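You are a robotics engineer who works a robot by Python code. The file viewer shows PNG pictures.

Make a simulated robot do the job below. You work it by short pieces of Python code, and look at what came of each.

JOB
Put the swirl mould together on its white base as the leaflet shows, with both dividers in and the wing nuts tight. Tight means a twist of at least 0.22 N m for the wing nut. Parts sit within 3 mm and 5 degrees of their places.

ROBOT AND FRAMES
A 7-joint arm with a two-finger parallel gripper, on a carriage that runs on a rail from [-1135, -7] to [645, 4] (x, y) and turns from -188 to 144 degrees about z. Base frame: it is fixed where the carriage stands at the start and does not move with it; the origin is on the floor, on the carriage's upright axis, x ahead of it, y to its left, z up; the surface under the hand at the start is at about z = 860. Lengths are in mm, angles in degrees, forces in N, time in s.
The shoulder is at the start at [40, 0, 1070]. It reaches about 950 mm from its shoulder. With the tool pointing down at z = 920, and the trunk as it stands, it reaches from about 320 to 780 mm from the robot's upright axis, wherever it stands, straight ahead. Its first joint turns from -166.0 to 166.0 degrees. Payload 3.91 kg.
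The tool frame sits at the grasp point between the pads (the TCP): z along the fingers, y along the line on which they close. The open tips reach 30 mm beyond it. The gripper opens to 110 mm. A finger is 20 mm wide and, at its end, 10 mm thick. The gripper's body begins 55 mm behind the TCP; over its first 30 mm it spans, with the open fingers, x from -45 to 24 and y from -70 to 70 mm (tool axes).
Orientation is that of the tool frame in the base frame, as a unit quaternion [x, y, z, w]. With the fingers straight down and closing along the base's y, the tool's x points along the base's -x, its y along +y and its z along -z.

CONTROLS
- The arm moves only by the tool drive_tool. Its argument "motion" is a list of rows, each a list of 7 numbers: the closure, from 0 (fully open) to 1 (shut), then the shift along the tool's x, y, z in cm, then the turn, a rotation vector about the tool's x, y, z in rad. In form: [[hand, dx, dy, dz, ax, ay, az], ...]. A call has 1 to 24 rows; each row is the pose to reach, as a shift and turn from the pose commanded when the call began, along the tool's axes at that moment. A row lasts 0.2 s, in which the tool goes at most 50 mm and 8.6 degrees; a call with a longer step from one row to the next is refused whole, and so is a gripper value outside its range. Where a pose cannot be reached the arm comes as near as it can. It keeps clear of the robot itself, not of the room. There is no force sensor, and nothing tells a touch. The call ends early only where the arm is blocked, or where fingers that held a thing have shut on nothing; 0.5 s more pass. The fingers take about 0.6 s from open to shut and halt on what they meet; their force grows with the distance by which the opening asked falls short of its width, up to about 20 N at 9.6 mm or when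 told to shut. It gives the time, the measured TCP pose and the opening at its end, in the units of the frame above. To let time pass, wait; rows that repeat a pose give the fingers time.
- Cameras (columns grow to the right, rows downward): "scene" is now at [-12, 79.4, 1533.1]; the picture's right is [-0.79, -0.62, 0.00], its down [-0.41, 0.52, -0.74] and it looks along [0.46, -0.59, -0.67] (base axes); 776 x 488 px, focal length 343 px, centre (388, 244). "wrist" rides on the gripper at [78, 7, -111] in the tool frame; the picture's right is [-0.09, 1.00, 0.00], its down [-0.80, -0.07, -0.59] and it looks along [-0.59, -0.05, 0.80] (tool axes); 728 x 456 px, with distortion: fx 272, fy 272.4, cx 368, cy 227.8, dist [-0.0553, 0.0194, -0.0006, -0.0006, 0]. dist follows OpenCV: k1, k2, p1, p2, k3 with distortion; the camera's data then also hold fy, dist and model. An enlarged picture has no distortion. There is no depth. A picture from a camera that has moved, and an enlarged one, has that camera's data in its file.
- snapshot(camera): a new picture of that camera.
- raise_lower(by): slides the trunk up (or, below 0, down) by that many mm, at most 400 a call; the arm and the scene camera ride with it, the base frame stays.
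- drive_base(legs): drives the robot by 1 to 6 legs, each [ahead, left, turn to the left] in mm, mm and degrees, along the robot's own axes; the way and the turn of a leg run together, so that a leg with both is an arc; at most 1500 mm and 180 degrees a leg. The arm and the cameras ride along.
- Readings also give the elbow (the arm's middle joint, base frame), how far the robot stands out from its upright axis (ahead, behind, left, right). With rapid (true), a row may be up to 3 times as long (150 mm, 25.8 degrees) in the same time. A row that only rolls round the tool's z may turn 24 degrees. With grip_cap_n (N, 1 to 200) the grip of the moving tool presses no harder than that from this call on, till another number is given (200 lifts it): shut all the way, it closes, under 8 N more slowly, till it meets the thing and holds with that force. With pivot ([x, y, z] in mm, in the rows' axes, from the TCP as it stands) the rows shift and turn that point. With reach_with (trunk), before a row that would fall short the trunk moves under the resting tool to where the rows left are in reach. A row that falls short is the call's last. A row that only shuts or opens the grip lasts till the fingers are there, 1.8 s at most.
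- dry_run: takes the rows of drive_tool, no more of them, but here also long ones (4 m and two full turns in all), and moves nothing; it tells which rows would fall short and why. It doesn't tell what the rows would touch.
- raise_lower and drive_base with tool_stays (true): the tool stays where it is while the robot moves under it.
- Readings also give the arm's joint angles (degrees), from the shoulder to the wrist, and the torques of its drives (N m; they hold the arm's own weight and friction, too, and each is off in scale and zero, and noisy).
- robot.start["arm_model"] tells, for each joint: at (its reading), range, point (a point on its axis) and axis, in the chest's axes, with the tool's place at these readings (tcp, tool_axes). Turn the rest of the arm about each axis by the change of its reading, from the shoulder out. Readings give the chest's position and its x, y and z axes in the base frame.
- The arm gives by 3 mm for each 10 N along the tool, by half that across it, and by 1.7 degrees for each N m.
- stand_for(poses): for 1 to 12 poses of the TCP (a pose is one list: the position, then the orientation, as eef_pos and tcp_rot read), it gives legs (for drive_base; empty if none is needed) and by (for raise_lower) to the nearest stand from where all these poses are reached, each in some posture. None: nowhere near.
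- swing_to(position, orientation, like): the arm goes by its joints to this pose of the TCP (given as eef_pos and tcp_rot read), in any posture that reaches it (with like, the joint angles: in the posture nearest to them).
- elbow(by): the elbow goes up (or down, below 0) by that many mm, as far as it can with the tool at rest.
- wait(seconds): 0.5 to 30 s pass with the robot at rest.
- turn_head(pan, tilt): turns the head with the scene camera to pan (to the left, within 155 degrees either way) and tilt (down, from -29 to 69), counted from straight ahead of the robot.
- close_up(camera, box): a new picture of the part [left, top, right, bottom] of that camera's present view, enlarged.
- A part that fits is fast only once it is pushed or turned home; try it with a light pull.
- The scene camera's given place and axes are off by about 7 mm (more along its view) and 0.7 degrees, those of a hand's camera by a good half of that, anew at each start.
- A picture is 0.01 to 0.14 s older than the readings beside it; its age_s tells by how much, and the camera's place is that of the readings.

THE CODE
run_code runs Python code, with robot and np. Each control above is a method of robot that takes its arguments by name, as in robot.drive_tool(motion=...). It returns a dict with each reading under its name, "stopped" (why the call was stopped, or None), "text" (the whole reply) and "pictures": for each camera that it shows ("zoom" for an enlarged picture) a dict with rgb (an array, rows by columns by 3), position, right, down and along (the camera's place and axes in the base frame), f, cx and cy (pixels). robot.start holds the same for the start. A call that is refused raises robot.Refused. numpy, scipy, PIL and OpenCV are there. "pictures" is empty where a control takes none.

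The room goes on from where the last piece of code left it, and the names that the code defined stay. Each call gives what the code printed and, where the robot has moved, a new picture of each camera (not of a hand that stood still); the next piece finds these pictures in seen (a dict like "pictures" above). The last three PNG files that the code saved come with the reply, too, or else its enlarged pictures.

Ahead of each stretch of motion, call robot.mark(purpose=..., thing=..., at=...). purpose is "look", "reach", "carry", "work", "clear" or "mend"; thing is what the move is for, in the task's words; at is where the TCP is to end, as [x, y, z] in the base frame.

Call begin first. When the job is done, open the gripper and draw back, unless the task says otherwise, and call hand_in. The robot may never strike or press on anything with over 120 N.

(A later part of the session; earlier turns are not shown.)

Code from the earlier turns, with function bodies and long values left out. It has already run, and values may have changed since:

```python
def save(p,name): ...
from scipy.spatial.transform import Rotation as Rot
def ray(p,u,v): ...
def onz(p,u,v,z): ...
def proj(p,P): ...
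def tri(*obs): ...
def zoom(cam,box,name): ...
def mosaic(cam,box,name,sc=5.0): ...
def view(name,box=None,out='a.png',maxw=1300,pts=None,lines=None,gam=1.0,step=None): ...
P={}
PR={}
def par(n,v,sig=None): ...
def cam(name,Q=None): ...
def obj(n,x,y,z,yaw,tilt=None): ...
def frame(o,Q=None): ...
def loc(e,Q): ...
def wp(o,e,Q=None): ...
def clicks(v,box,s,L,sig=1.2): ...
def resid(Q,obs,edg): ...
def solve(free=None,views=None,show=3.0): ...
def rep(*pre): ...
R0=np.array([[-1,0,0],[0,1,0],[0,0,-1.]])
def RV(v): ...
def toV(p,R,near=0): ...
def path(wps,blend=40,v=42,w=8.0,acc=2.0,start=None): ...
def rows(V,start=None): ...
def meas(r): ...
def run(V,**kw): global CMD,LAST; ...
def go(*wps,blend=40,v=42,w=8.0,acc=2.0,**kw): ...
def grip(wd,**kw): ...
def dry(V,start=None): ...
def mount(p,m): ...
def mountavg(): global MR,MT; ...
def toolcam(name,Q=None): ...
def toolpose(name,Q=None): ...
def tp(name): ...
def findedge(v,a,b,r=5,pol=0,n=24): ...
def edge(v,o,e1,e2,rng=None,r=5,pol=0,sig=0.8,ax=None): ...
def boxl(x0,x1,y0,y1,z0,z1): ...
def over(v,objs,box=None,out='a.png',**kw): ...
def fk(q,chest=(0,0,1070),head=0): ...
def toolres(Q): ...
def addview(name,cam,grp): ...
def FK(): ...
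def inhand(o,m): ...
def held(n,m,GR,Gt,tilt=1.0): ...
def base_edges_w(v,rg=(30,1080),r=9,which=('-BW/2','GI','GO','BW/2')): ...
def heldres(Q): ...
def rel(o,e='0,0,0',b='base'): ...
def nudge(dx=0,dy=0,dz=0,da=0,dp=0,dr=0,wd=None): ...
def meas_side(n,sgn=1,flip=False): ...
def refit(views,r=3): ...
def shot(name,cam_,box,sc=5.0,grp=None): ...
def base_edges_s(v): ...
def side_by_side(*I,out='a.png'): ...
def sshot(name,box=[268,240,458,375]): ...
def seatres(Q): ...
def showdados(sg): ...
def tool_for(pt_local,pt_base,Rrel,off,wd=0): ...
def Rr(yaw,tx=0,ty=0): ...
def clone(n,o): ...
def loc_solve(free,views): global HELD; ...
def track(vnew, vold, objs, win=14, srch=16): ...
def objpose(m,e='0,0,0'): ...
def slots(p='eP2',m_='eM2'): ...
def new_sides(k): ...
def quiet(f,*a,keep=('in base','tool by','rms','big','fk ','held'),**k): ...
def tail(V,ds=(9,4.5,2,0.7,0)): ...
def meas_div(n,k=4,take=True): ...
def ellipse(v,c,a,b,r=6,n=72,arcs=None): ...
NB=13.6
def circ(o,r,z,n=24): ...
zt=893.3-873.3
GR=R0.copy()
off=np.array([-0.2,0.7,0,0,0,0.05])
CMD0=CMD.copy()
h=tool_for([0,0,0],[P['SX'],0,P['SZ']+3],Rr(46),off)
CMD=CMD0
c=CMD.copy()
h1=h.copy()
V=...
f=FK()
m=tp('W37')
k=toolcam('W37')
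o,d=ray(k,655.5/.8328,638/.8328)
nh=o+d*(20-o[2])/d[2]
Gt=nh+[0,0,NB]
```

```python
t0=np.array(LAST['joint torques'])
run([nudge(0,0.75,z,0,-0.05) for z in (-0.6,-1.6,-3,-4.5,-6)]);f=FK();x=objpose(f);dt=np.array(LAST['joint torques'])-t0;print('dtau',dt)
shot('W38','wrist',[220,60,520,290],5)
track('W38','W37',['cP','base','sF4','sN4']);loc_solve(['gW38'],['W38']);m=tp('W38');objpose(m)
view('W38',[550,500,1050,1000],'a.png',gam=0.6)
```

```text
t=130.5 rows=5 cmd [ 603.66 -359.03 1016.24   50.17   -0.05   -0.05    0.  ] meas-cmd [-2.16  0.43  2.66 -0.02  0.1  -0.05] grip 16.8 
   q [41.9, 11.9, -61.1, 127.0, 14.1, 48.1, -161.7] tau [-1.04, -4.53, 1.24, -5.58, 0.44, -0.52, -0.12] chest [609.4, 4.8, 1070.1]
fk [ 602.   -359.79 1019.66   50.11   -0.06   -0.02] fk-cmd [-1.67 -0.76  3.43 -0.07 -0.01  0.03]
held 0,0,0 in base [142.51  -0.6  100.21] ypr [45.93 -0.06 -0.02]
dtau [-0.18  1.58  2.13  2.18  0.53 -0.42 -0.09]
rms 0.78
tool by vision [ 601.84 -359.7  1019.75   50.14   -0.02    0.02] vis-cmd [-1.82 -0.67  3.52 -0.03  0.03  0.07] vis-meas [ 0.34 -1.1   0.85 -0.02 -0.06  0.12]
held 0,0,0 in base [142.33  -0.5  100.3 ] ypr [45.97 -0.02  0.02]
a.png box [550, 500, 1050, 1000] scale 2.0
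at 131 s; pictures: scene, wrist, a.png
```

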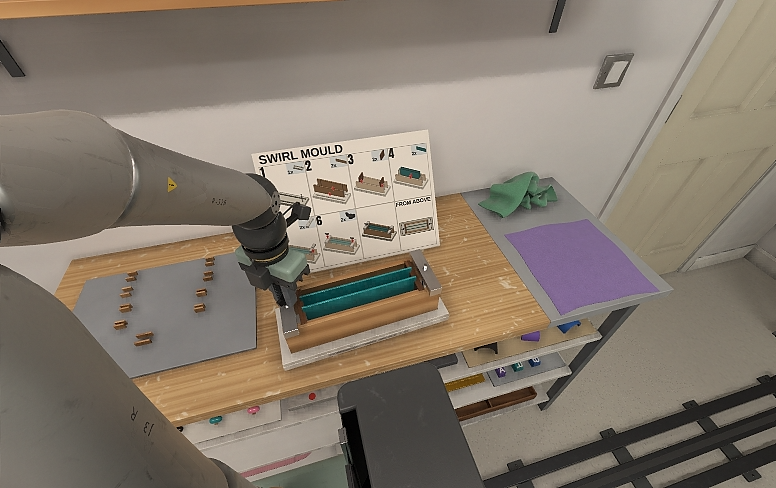

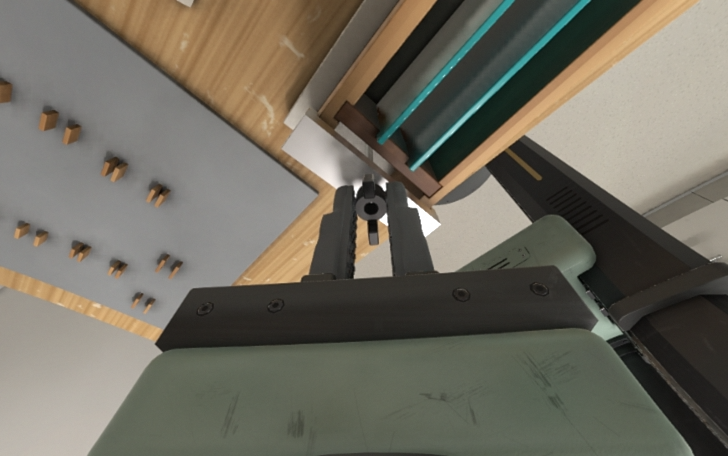

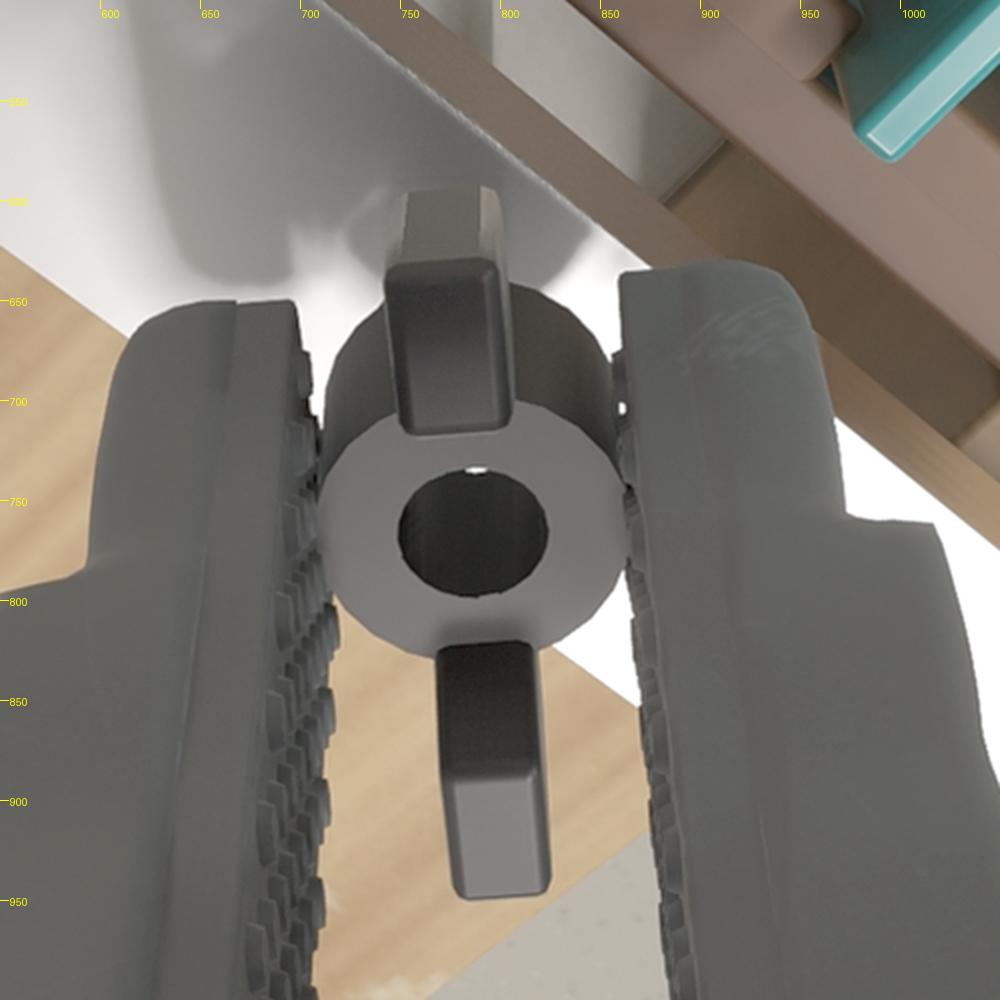

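```python
run([nudge(0.2,0.1,2.5),nudge(0.8,0.3,3.2),nudge(1.2,0.3,2.8),nudge(1.2,0.3,1.5)]);f=FK();x=objpose(f);dt=np.array(LAST['joint torques'])-t0;print('dtau',dt)
def nutlook(name,ref,objs=('cP','base','sF4','sN4'),out='a.png'):
    shot(name,'wrist',[220,60,520,290],5)
    track(name,ref,objs);loc_solve(['g'+name],[name]);m=tp(name);objpose(m)
    view(name,[550,500,1050,1000],out,gam=0.6);return m
m=nutlook('W39','W37')
```

```text
t=131.7 rows=4 cmd [ 604.84 -358.65 1017.74   50.17   -0.05   -0.05    0.  ] meas-cmd [-0.94  0.95  0.26 -0.02  0.1  -0.05] grip 16.8 
   q [41.6, 11.8, -61.0, 127.3, 14.0, 47.8, -161.3] tau [-0.49, -6.4, -0.06, -6.98, 0.05, -0.16, -0.12] chest [609.5, 4.4, 1070.0]
fk [ 604.14 -358.87 1018.42   50.12   -0.03   -0.01] fk-cmd [-0.7  -0.22  0.68 -0.05  0.02  0.04]
held 0,0,0 in base [144.7    0.16  98.97] ypr [45.95 -0.03 -0.01]
dtau [ 0.37 -0.29  0.83  0.78  0.14 -0.06 -0.09]
rms 0.78
tool by vision [ 604.18 -359.1  1018.22   50.14    0.05    0.04] vis-cmd [-0.66 -0.46  0.48 -0.03  0.1   0.09] vis-meas [ 0.28 -1.4   0.22 -0.02  0.01  0.14]
held 0,0,0 in base [144.67  -0.1   98.76] ypr [45.97  0.05  0.04]
a.png box [550, 500, 1050, 1000] scale 2.0
at 132 s; pictures: scene, wrist, a.png
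```

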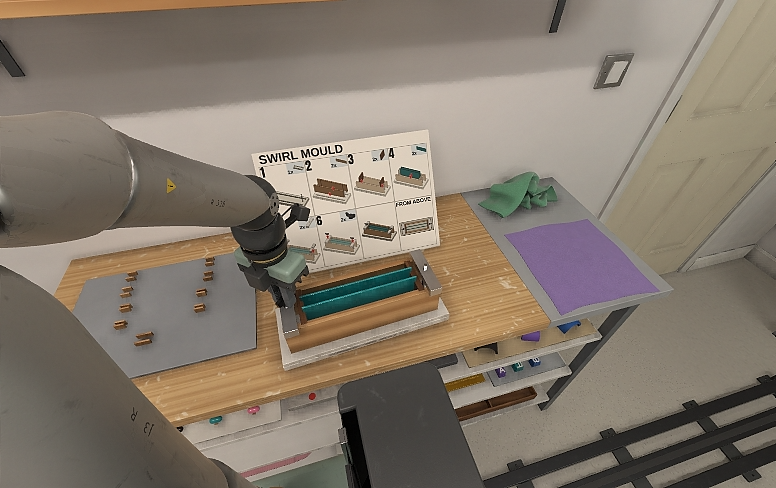

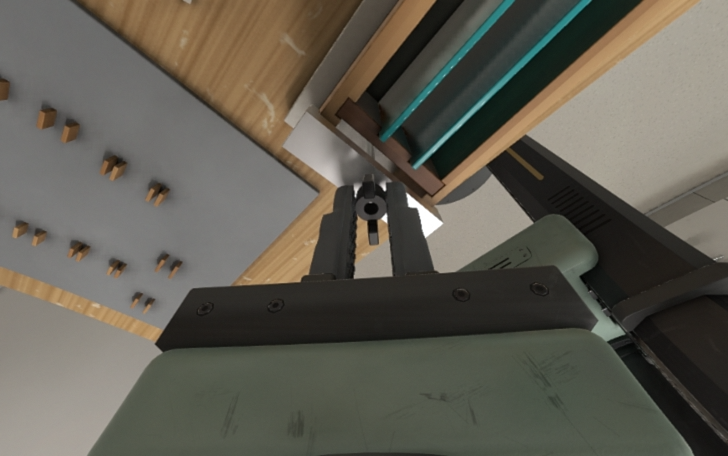

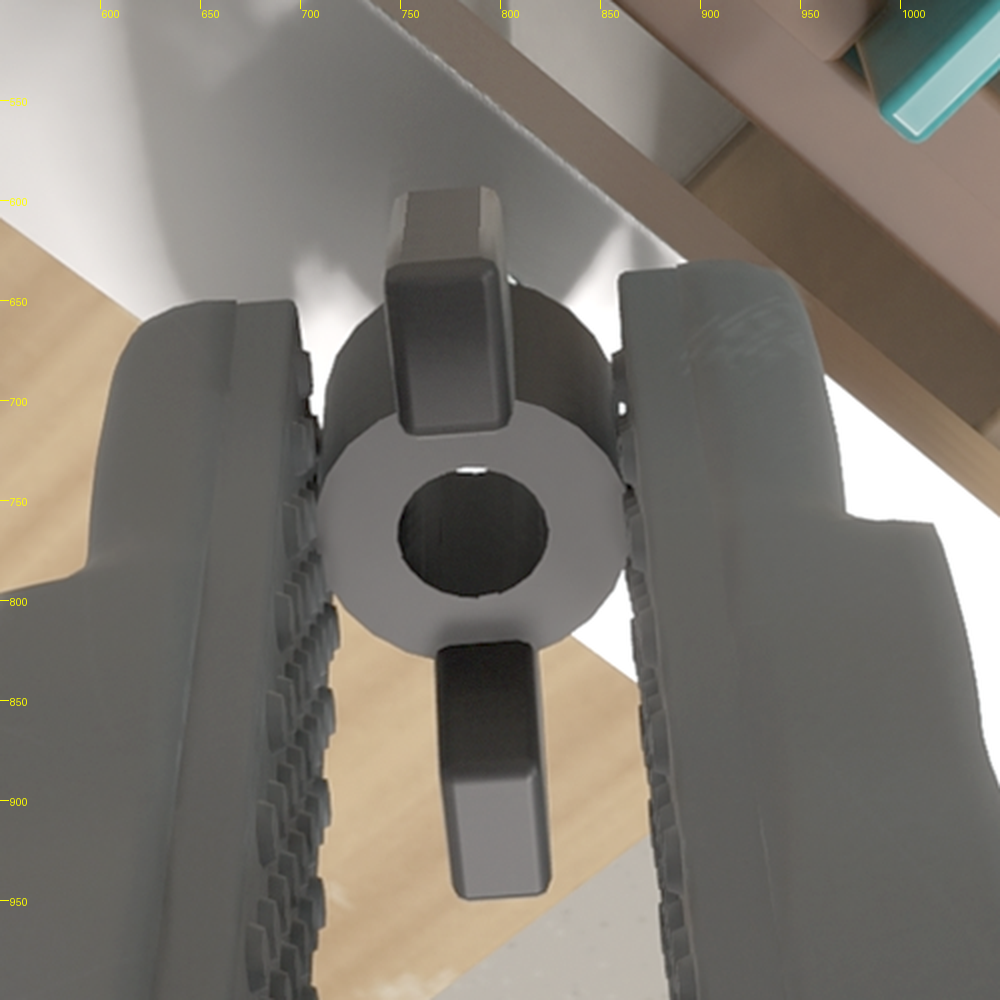

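```python
def spinV(deg,dz=0,piv=(0,0),step=23,pre=0,dxy=(0,0),wd=None,acc=2.0,start=None):
    s=CMD if start is None else start
    S=abs(deg)/step;T=S+acc if S>acc else 2*np.sqrt(S*acc);n=max(1,int(np.ceil(T)));ta=min(acc,T/2);vm=S/(T-ta);t=np.arange(1,n+1)*T/n
    u=np.where(t<ta,vm*t*t/2/ta,np.where(t>T-ta,S-vm*(T-t)**2/2/ta,vm*(t-ta/2)))/S
    R=RV(s);p=np.array([piv[0],piv[1],0.]);V=[]
    for i,x in enumerate(u):
        Rz=Rot.from_euler('z',deg*x,degrees=True).as_matrix();k=min(1,(i+1)/3)
        pos=s[:3]+R@(p-Rz@p)+[dxy[0]*k,dxy[1]*k,-dz*x-pre*k]
        V.append(np.r_[toV(pos,R@Rz,s[3]-deg*x),s[6] if wd is None else wd])
    return np.array(V)
robot.mark(purpose='work',thing='first wing nut',at=[604,-358,1006])
V=spinV(324,dz=1.1,piv=Gt[:2],step=16,pre=1.8,dxy=(-0.3,0),acc=3);print(len(V))
run(V);f=FK();objpose(f);print('dtau',np.array(LAST['joint torques'])-t0)
shot('W40','wrist',[220,60,520,290],5);sshot('S40',[220,240,350,375])
held('n40',f,GR,Gt,tilt=2);P['n40.z']+=NB-P['NH']
over('W40',['base','cP','n40','sF4','sN4'],out='a.png');view('S40',None,'b.png',gam=0.6);view('W40',[550,500,1050,1000],'c.png',gam=0.6)
```

```text
24
t=136.9 rows=24 cmd [ 604.98 -358.89 1014.84 -273.83   -0.01   -0.07    0.  ] meas-cmd [-0.78 -1.91  0.46  0.1  -0.16 -0.09] grip 16.8 
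   q [33.3, 74.9, -107.4, 127.3, 67.4, 94.4, 110.4] tau [-1.53, -13.25, -7.72, -3.68, 0.13, -0.21, -0.03] chest [609.4, 4.4, 1070.2]
fk [ 604.32 -359.67 1015.14 -273.74   -0.16   -0.24] fk-cmd [-0.66 -0.79  0.3   0.08 -0.15 -0.17]
held 0,0,0 in base [144.53  -0.33  95.69] ypr [82.08 -0.16 -0.24]
dtau [-0.67 -7.14 -6.83  4.08  0.22 -0.11  0.  ]
a.png box [0, 0, 1561, 1179] scale 0.8328
b.png box [0, 0, 785, 812] scale 1.2315
c.png box [550, 500, 1050, 1000] scale 2.0
at 137 s; pictures: scene, wrist, a.png, b.png, c.png
```

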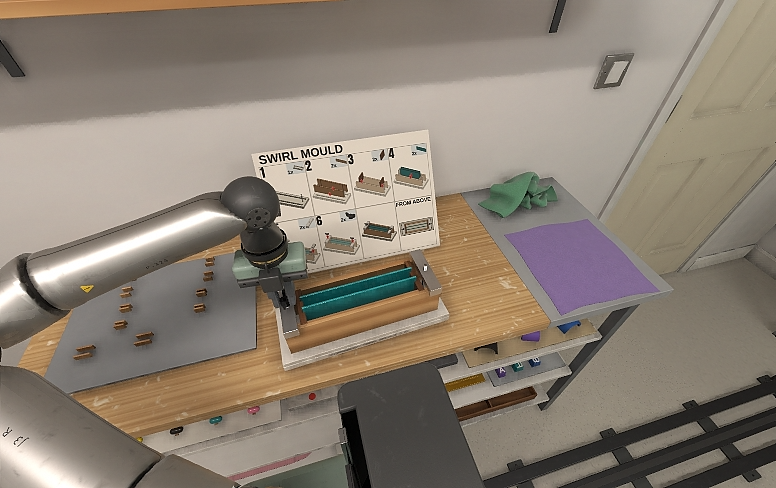

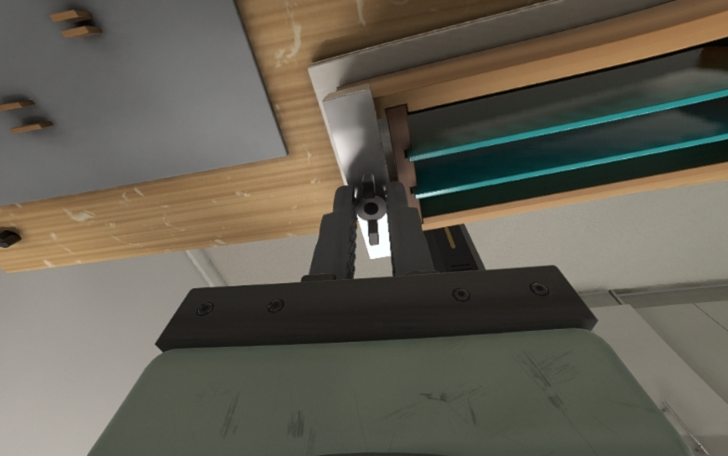

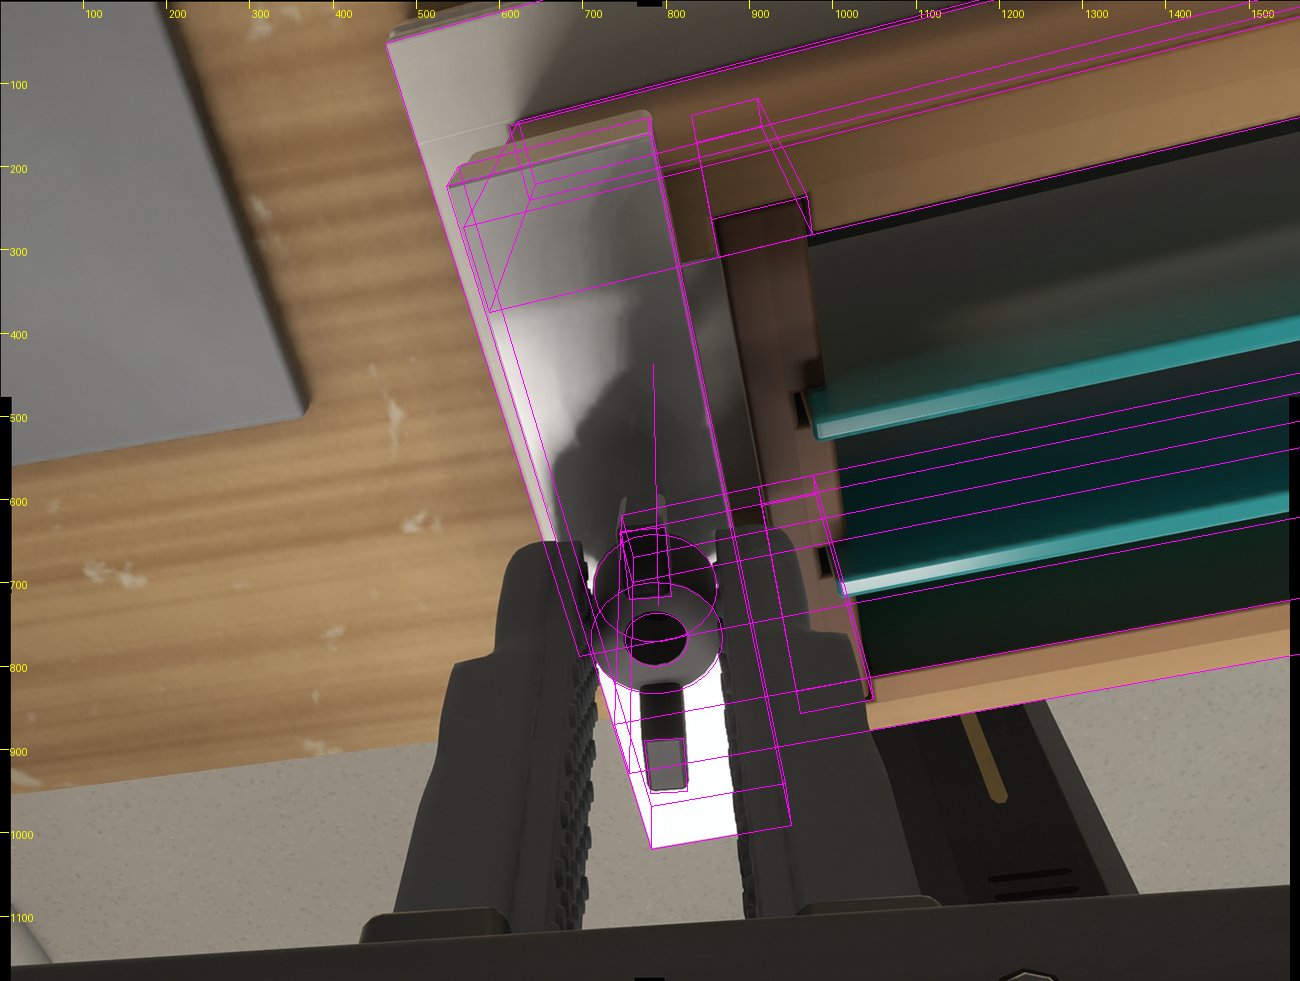

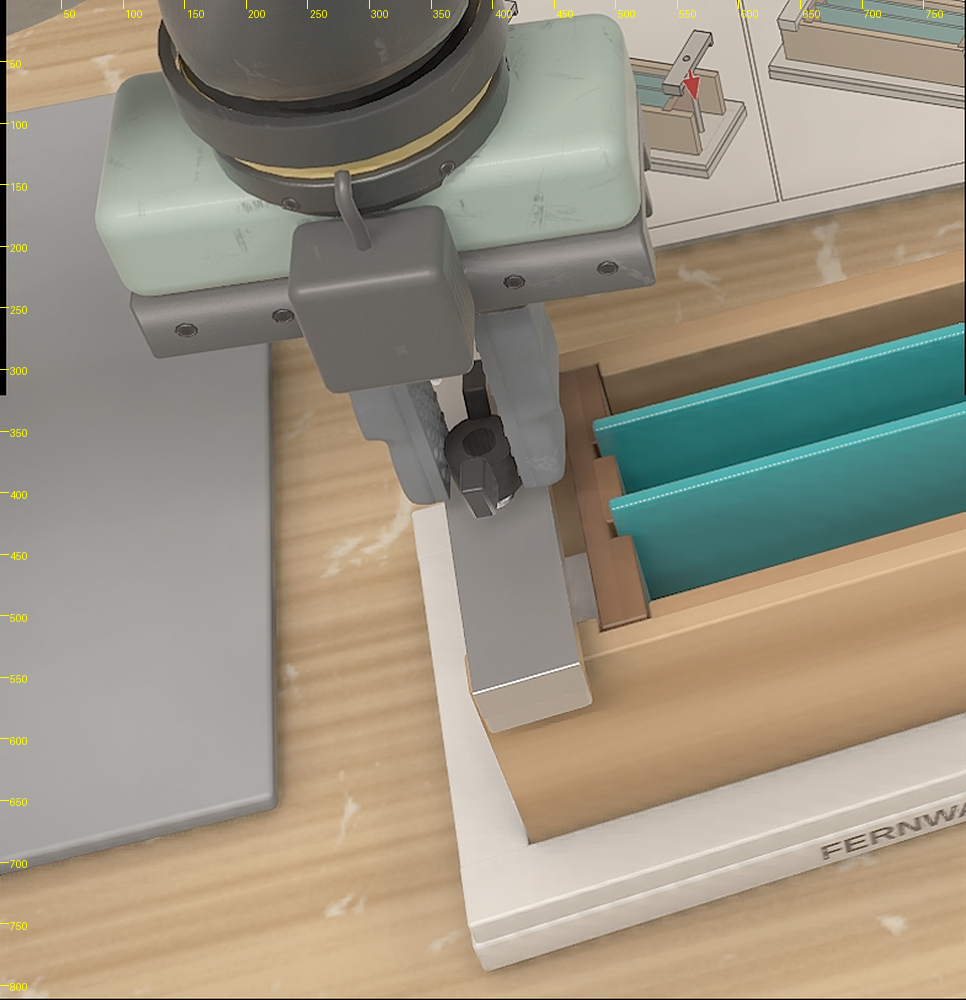

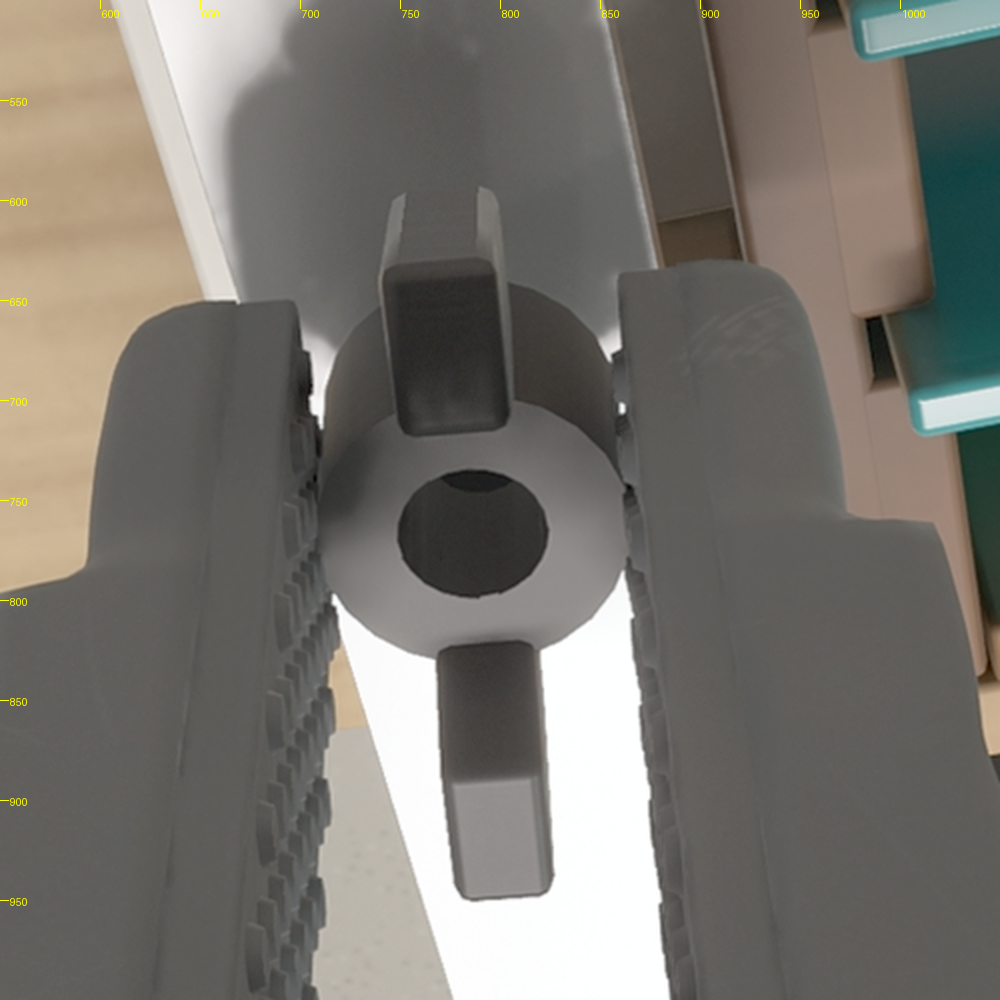

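```python
print(LAST['text'])
t0=np.array(LAST['joint torques'])
V=spinV(36,dz=2.5,piv=Gt[:2],step=10,dxy=(-0.1,0.2),acc=2)
run(V);f=FK();objpose(f);print('dtau',np.array(LAST['joint torques'])-t0, LAST["joints allow a turn about the tool's z of"])
shot('W41','wrist',[220,60,520,290],5);view('W41',[550,500,1050,1000],'c.png',gam=0.6)
```

```text
t: 136.9
eef_pos: [604.2, -360.8, 1015.3]
tcp_rot: [-0.684, 0.73, 0.0, 0.002]
grip_width: 16.8
joint angles: [33.3, 74.9, -107.4, 127.3, 67.4, 94.4, 110.4]
joint torques: [-1.53, -13.25, -7.72, -3.68, 0.13, -0.21, -0.03]
elbow: [935.4, -221.7, 1182.2]
joints allow a turn about the tool's z of: [60.0, -340.0]
trunk travel left (down, up): [-515.0, 75.0]
robot x, y, heading: [609.6, 4.0, 0.6]
stands out: [393.0, 1956.0, 220.0, 466.0]
chest position: [609.4, 4.4, 1070.2]
chest axes: [[1.0, 0.0073, 0.0002], [-0.0073, 1.0, 0.0], [-0.0002, 0.0, 1.0]]
head pan, tilt: [-104.9, 44.9]
t=138.4 rows=6 cmd [ 604.44 -358.45 1012.34 -309.83   -0.05   -0.05    0.  ] meas-cmd [-0.74  0.15 -0.34 -0.01  0.05  0.05] grip 16.8 
   q [34.2, 78.0, -108.5, 127.7, 69.1, 96.8, 145.2] tau [-0.49, -13.7, -7.68, -3.68, 0.12, -0.17, -0.05] chest [610.4, 4.2, 1071.2]
fk [ 603.37 -359.2  1011.7  -309.91    0.01   -0.01] fk-cmd [-1.07 -0.75 -0.63 -0.08  0.06  0.04]
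held 0,0,0 in base [143.88  -0.13  92.25] ypr [45.92  0.01 -0.01]
dtau [ 1.04 -0.45  0.04  0.   -0.01  0.04 -0.02] [30.0, -360.0]
c.png box [550, 500, 1050, 1000] scale 2.0
at 138 s; pictures: scene, wrist, c.png
```

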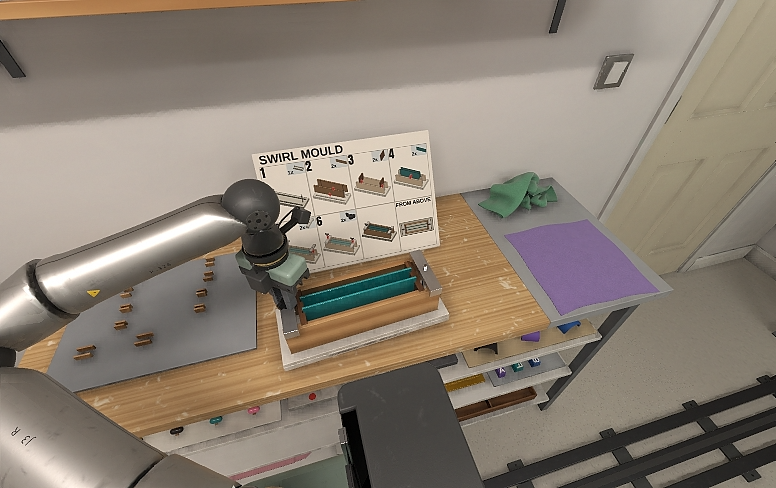

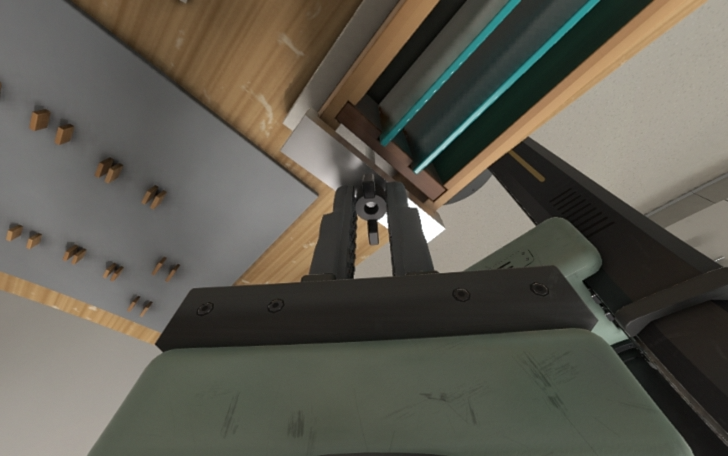

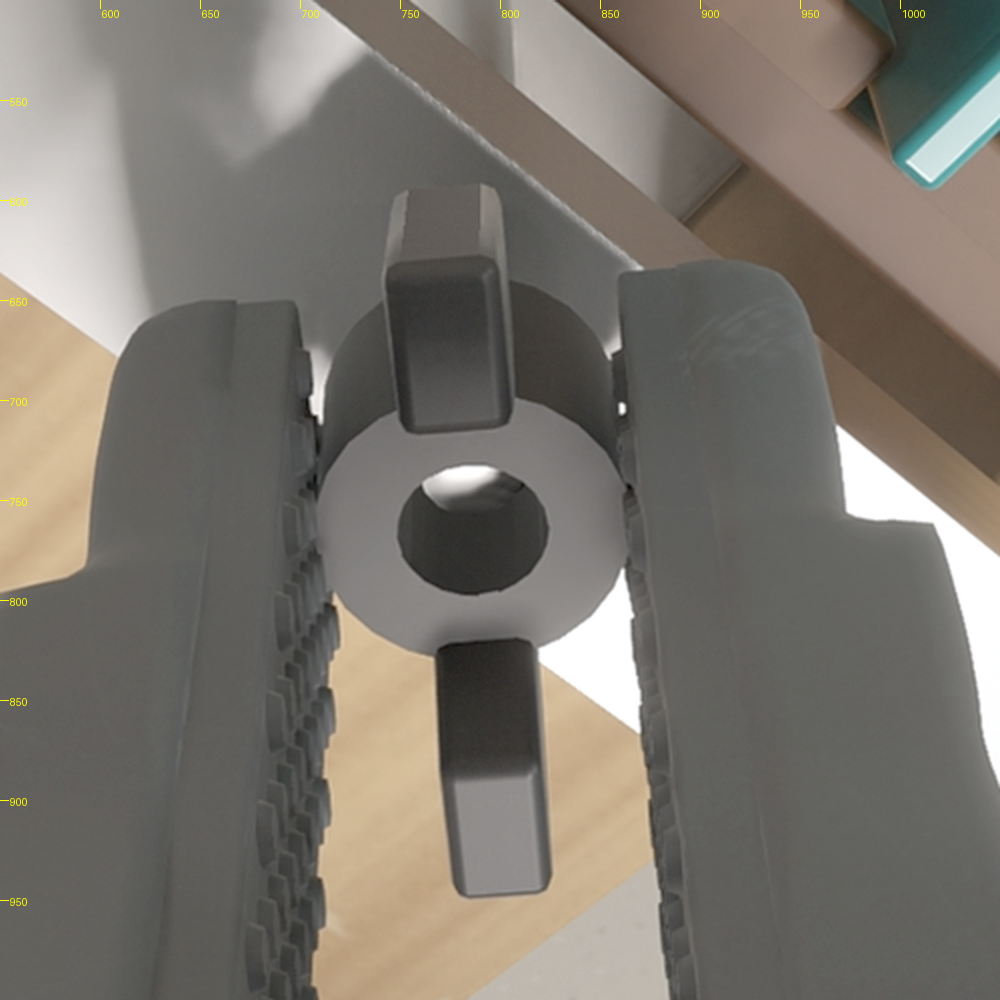

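```python
t0=np.array(LAST['joint torques'])
run([nudge(0.1,0,z) for z in (-1.3,-2.7,-4)]);f=FK();objpose(f);print('dtau',np.array(LAST['joint torques'])-t0)
m=nutlook('W42','W37')
```

```text
t=139.0 rows=3 cmd [ 604.54 -358.44 1008.34 -309.83   -0.05   -0.05    0.  ] meas-cmd [-0.84  0.14  3.66 -0.01  0.05  0.05] grip 16.8 
   q [34.1, 78.0, -108.4, 127.7, 69.1, 96.7, 145.2] tau [-0.23, -13.08, -4.28, -2.75, 0.17, -0.28, -0.14] chest [610.4, 4.5, 1071.4]
fk [ 603.84 -359.31 1011.14 -309.79   -0.01    0.06] fk-cmd [-0.7  -0.87  2.81  0.04  0.04  0.11]
held 0,0,0 in base [144.33  -0.24  91.69] ypr [46.04 -0.01  0.06]
dtau [ 0.26  0.62  3.4   0.93  0.05 -0.11 -0.09]
rms 0.78
tool by vision [ 603.8  -359.57 1012.38 -309.91    0.08   -0.04] vis-cmd [-0.74 -1.13  4.04 -0.09  0.13  0.01] vis-meas [ 0.1  -1.27  0.38 -0.07  0.08 -0.04]
held 0,0,0 in base [144.28  -0.57  92.92] ypr [45.91  0.08 -0.04]
a.png box [550, 500, 1050, 1000] scale 2.0
at 139 s; pictures: scene, wrist, a.png
```

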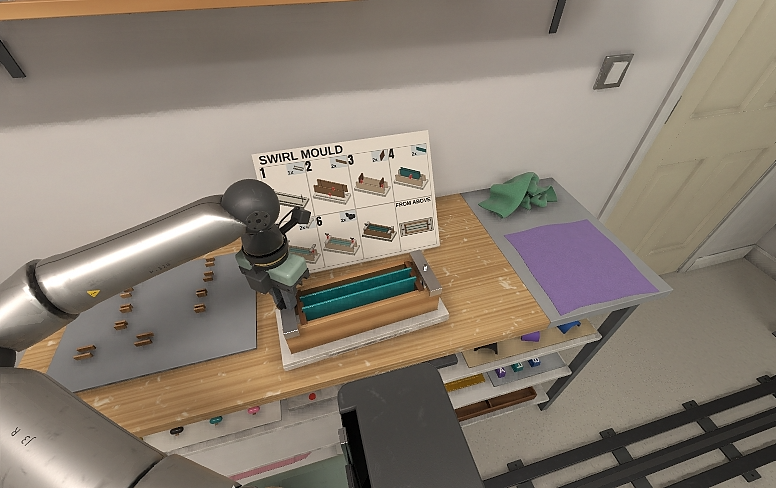

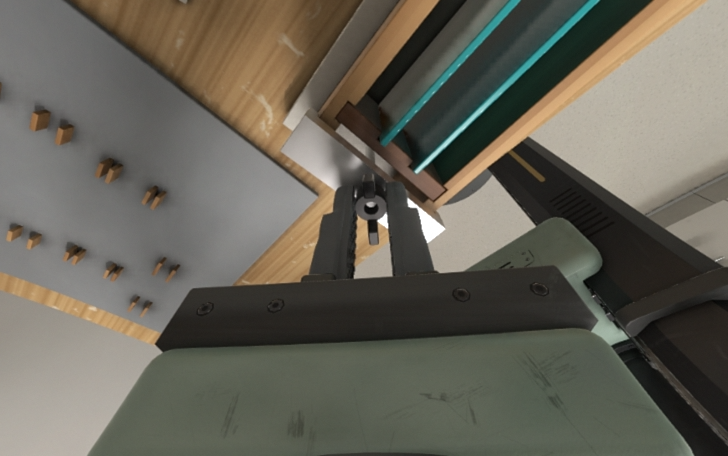

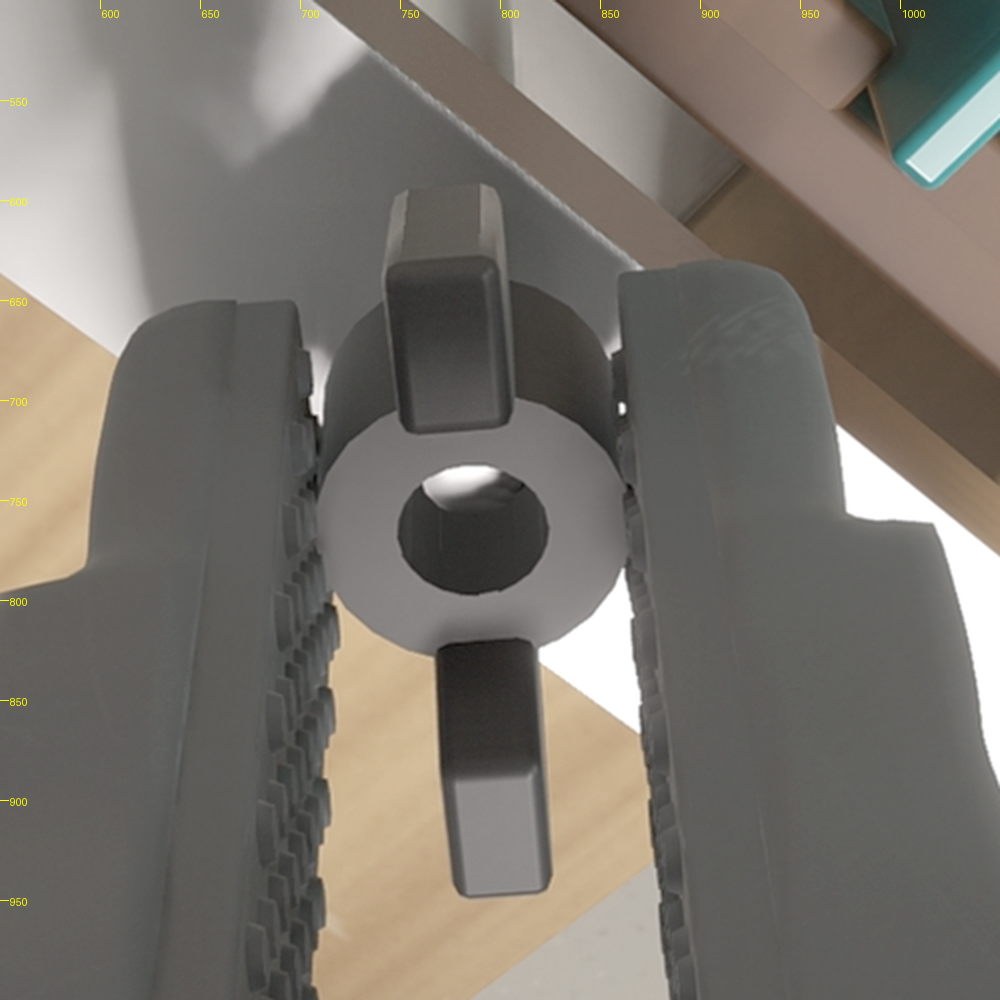

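```python
def rewind(deg,stud,z,wd=56):
    q=CMD.copy();q[6]=wd;q[:3]=[stud[0],stud[1],z]
    n=grip_rows=2
    V=spinV(-deg,step=23.5,acc=2,start=q)
    r=run(np.vstack([q,q,V]));assert r['grip_width']>50
    return r
stud=wp('base','SX,0,0')+[0.4,0.3,0];print(stud)
q=CMD.copy();q[2]=1011;q[6]=56;run([q])
if LAST['grip_width']<52: grip(56)
q=CMD.copy();q[:3]=[stud[0],stud[1],1009.5]
V=spinV(-360,step=23.5,acc=2.5,start=q);print(len(V));run(V);f=FK()
shot('W43','wrist',[220,60,520,290],5);track('W43','W37',['cP','base','sF4','sN4']);loc_solve(['gW43'],['W43']);m=tp('W43');print(m[:3]-wp('base','SX,0,0'))
view('W43',[450,450,1150,1050],'a.png',gam=0.6)
```

```text
[ 604.63 -358.19  885.85]
t=139.8 rows=1 cmd [ 604.54 -358.44 1011.   -309.83   -0.05   -0.05   56.  ] meas-cmd [-0.54  0.04  0.6  -0.01  0.05  0.05] grip 56.1 
   q [34.1, 77.9, -108.4, 127.8, 69.1, 96.7, 145.3] tau [-0.69, -14.36, -7.45, -3.64, 0.05, -0.2, -0.13] chest [610.4, 4.2, 1071.2]
18
t=143.9 rows=18 cmd [ 604.63 -358.19 1009.5    50.17   -0.05   -0.05   56.  ] meas-cmd [-0.03  0.69 -0.5   0.14 -0.05  0.26] grip 56.1 
   q [48.3, 11.3, -53.5, 128.0, 12.4, 46.1, -159.7] tau [-0.36, -6.94, -0.35, -7.76, 0.12, -0.1, -0.07] chest [610.0, 3.5, 1070.4]
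fk [ 604.02 -357.73 1009.3    50.15   -0.1     0.24] fk-cmd [-0.61  0.46 -0.2  -0.03 -0.05  0.29]
rms 0.61
tool by vision [ 604.83 -358.68 1009.61   50.28   -0.01    0.15] vis-cmd [ 0.2  -0.48  0.11  0.11  0.04  0.2 ] vis-meas [ 0.23 -1.18  0.61 -0.03  0.09 -0.05]
[  0.6   -0.18 123.76]
a.png box [450, 450, 1150, 1050] scale 1.6667
at 144 s; pictures: scene, wrist, a.png
```

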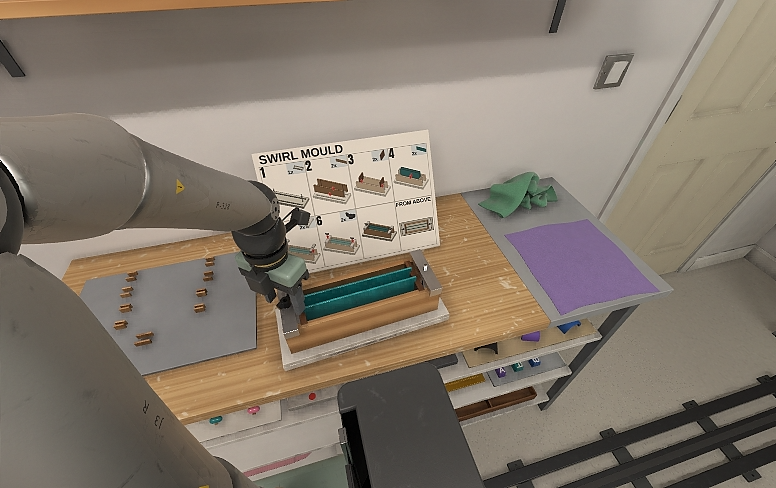

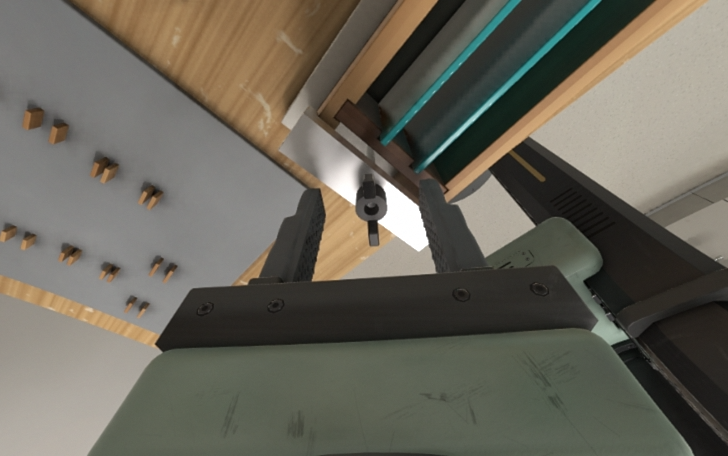

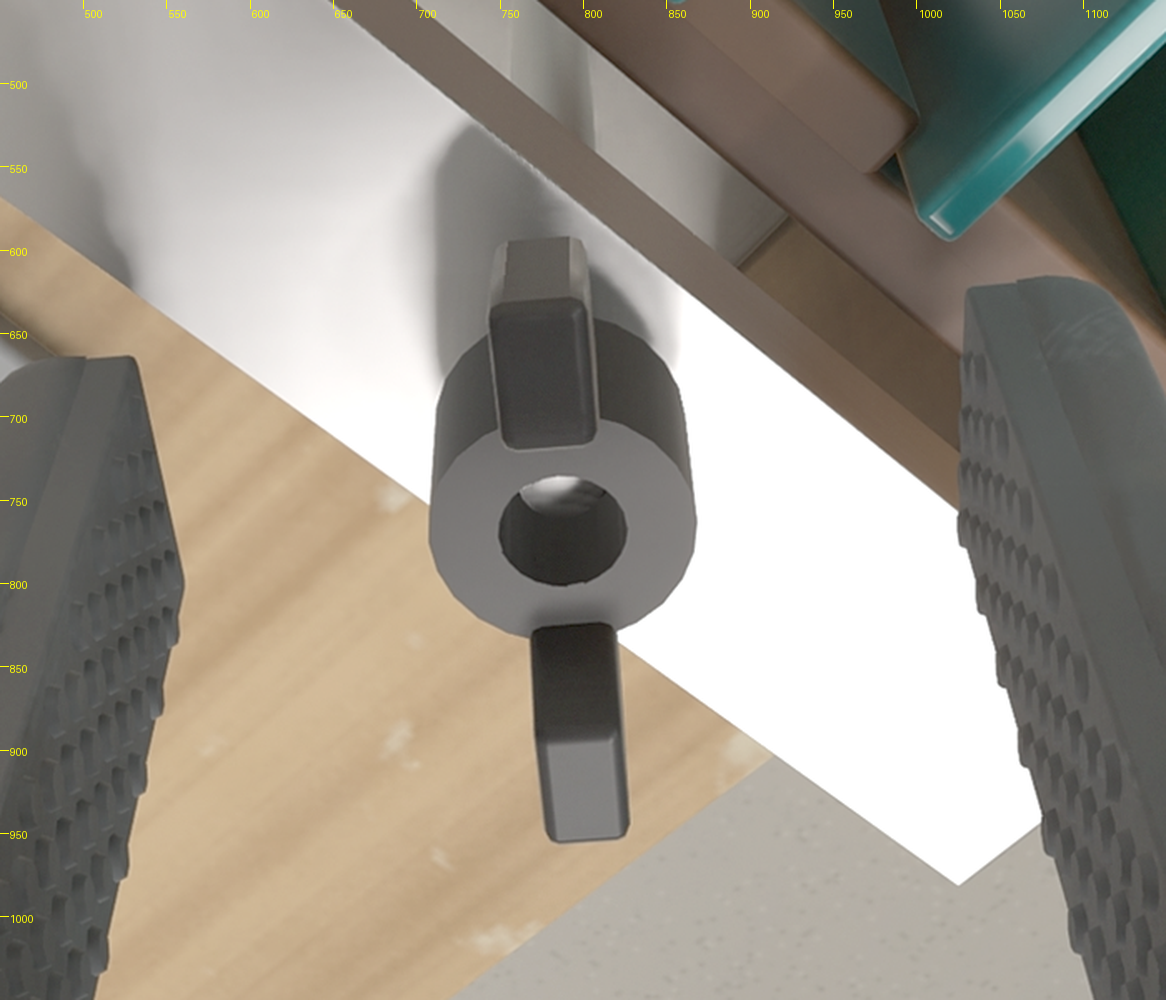

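```python
def toolby(name,ref,objs):
    shot(name,'wrist',[220,60,520,290],5);track(name,ref,objs);quiet(loc_solve,['g'+name],[name]);return tp(name)
OBJP=['cP','base','sF4','sN4']
CMDk=CMD.copy()
grip(0);mA=toolby('W44','W37',OBJP)
V=spinV(360,dz=1.25,step=21,pre=1.2,dxy=(-0.3,0),acc=3);print(len(V));run(V);FK()
mB=toolby('W45','W37',OBJP);print('advance',mA[2]-mB[2])
side_by_side(view('W44',[650,560,950,1000],None,gam=0.6,maxw=640),view('W45',[650,560,950,1000],None,gam=0.6,maxw=640))
```

```text
t=144.4 rows=1 cmd [ 604.63 -358.19 1009.5    50.17   -0.05   -0.05    0.  ] meas-cmd [-0.33  0.49 -0.3   0.14 -0.05  0.26] grip 16.9 
   q [48.3, 11.3, -53.5, 127.9, 12.5, 46.1, -159.8] tau [-0.96, -7.86, -0.12, -7.57, 0.04, -0.27, -0.03] chest [610.0, 3.4, 1070.4]
rms 0.95
tool by vision [ 604.54 -358.85 1009.8    50.27   -0.01    0.17] vis-cmd [-0.09 -0.66  0.3   0.09  0.04  0.22] vis-meas [ 0.24 -1.15  0.6  -0.05  0.09 -0.04]
21
t=148.9 rows=21 cmd [ 604.33 -358.19 1007.05 -309.83   -0.05   -0.05    0.  ] meas-cmd [ 0.57 -0.71  1.65 -0.02  0.31  0.04] grip 17.3 
   q [33.6, 77.4, -107.8, 128.1, 69.2, 95.7, 145.4] tau [-0.53, -13.35, -6.96, -4.85, 1.0, -0.28, -0.09] chest [609.9, 3.8, 1070.2]
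fk [ 604.88 -358.78 1008.62 -309.72    0.13   -0.1 ] fk-cmd [ 0.55 -0.59  1.57  0.1   0.18 -0.05]
rms 0.8
tool by vision [ 604.61 -358.78 1008.57 -309.75    0.23   -0.02] vis-cmd [ 0.28 -0.59  1.52  0.08  0.28  0.03] vis-meas [-0.29  0.12 -0.13  0.1  -0.02 -0.01]
advance 1.237240928668598
at 149 s; pictures: scene, wrist, a.png
```

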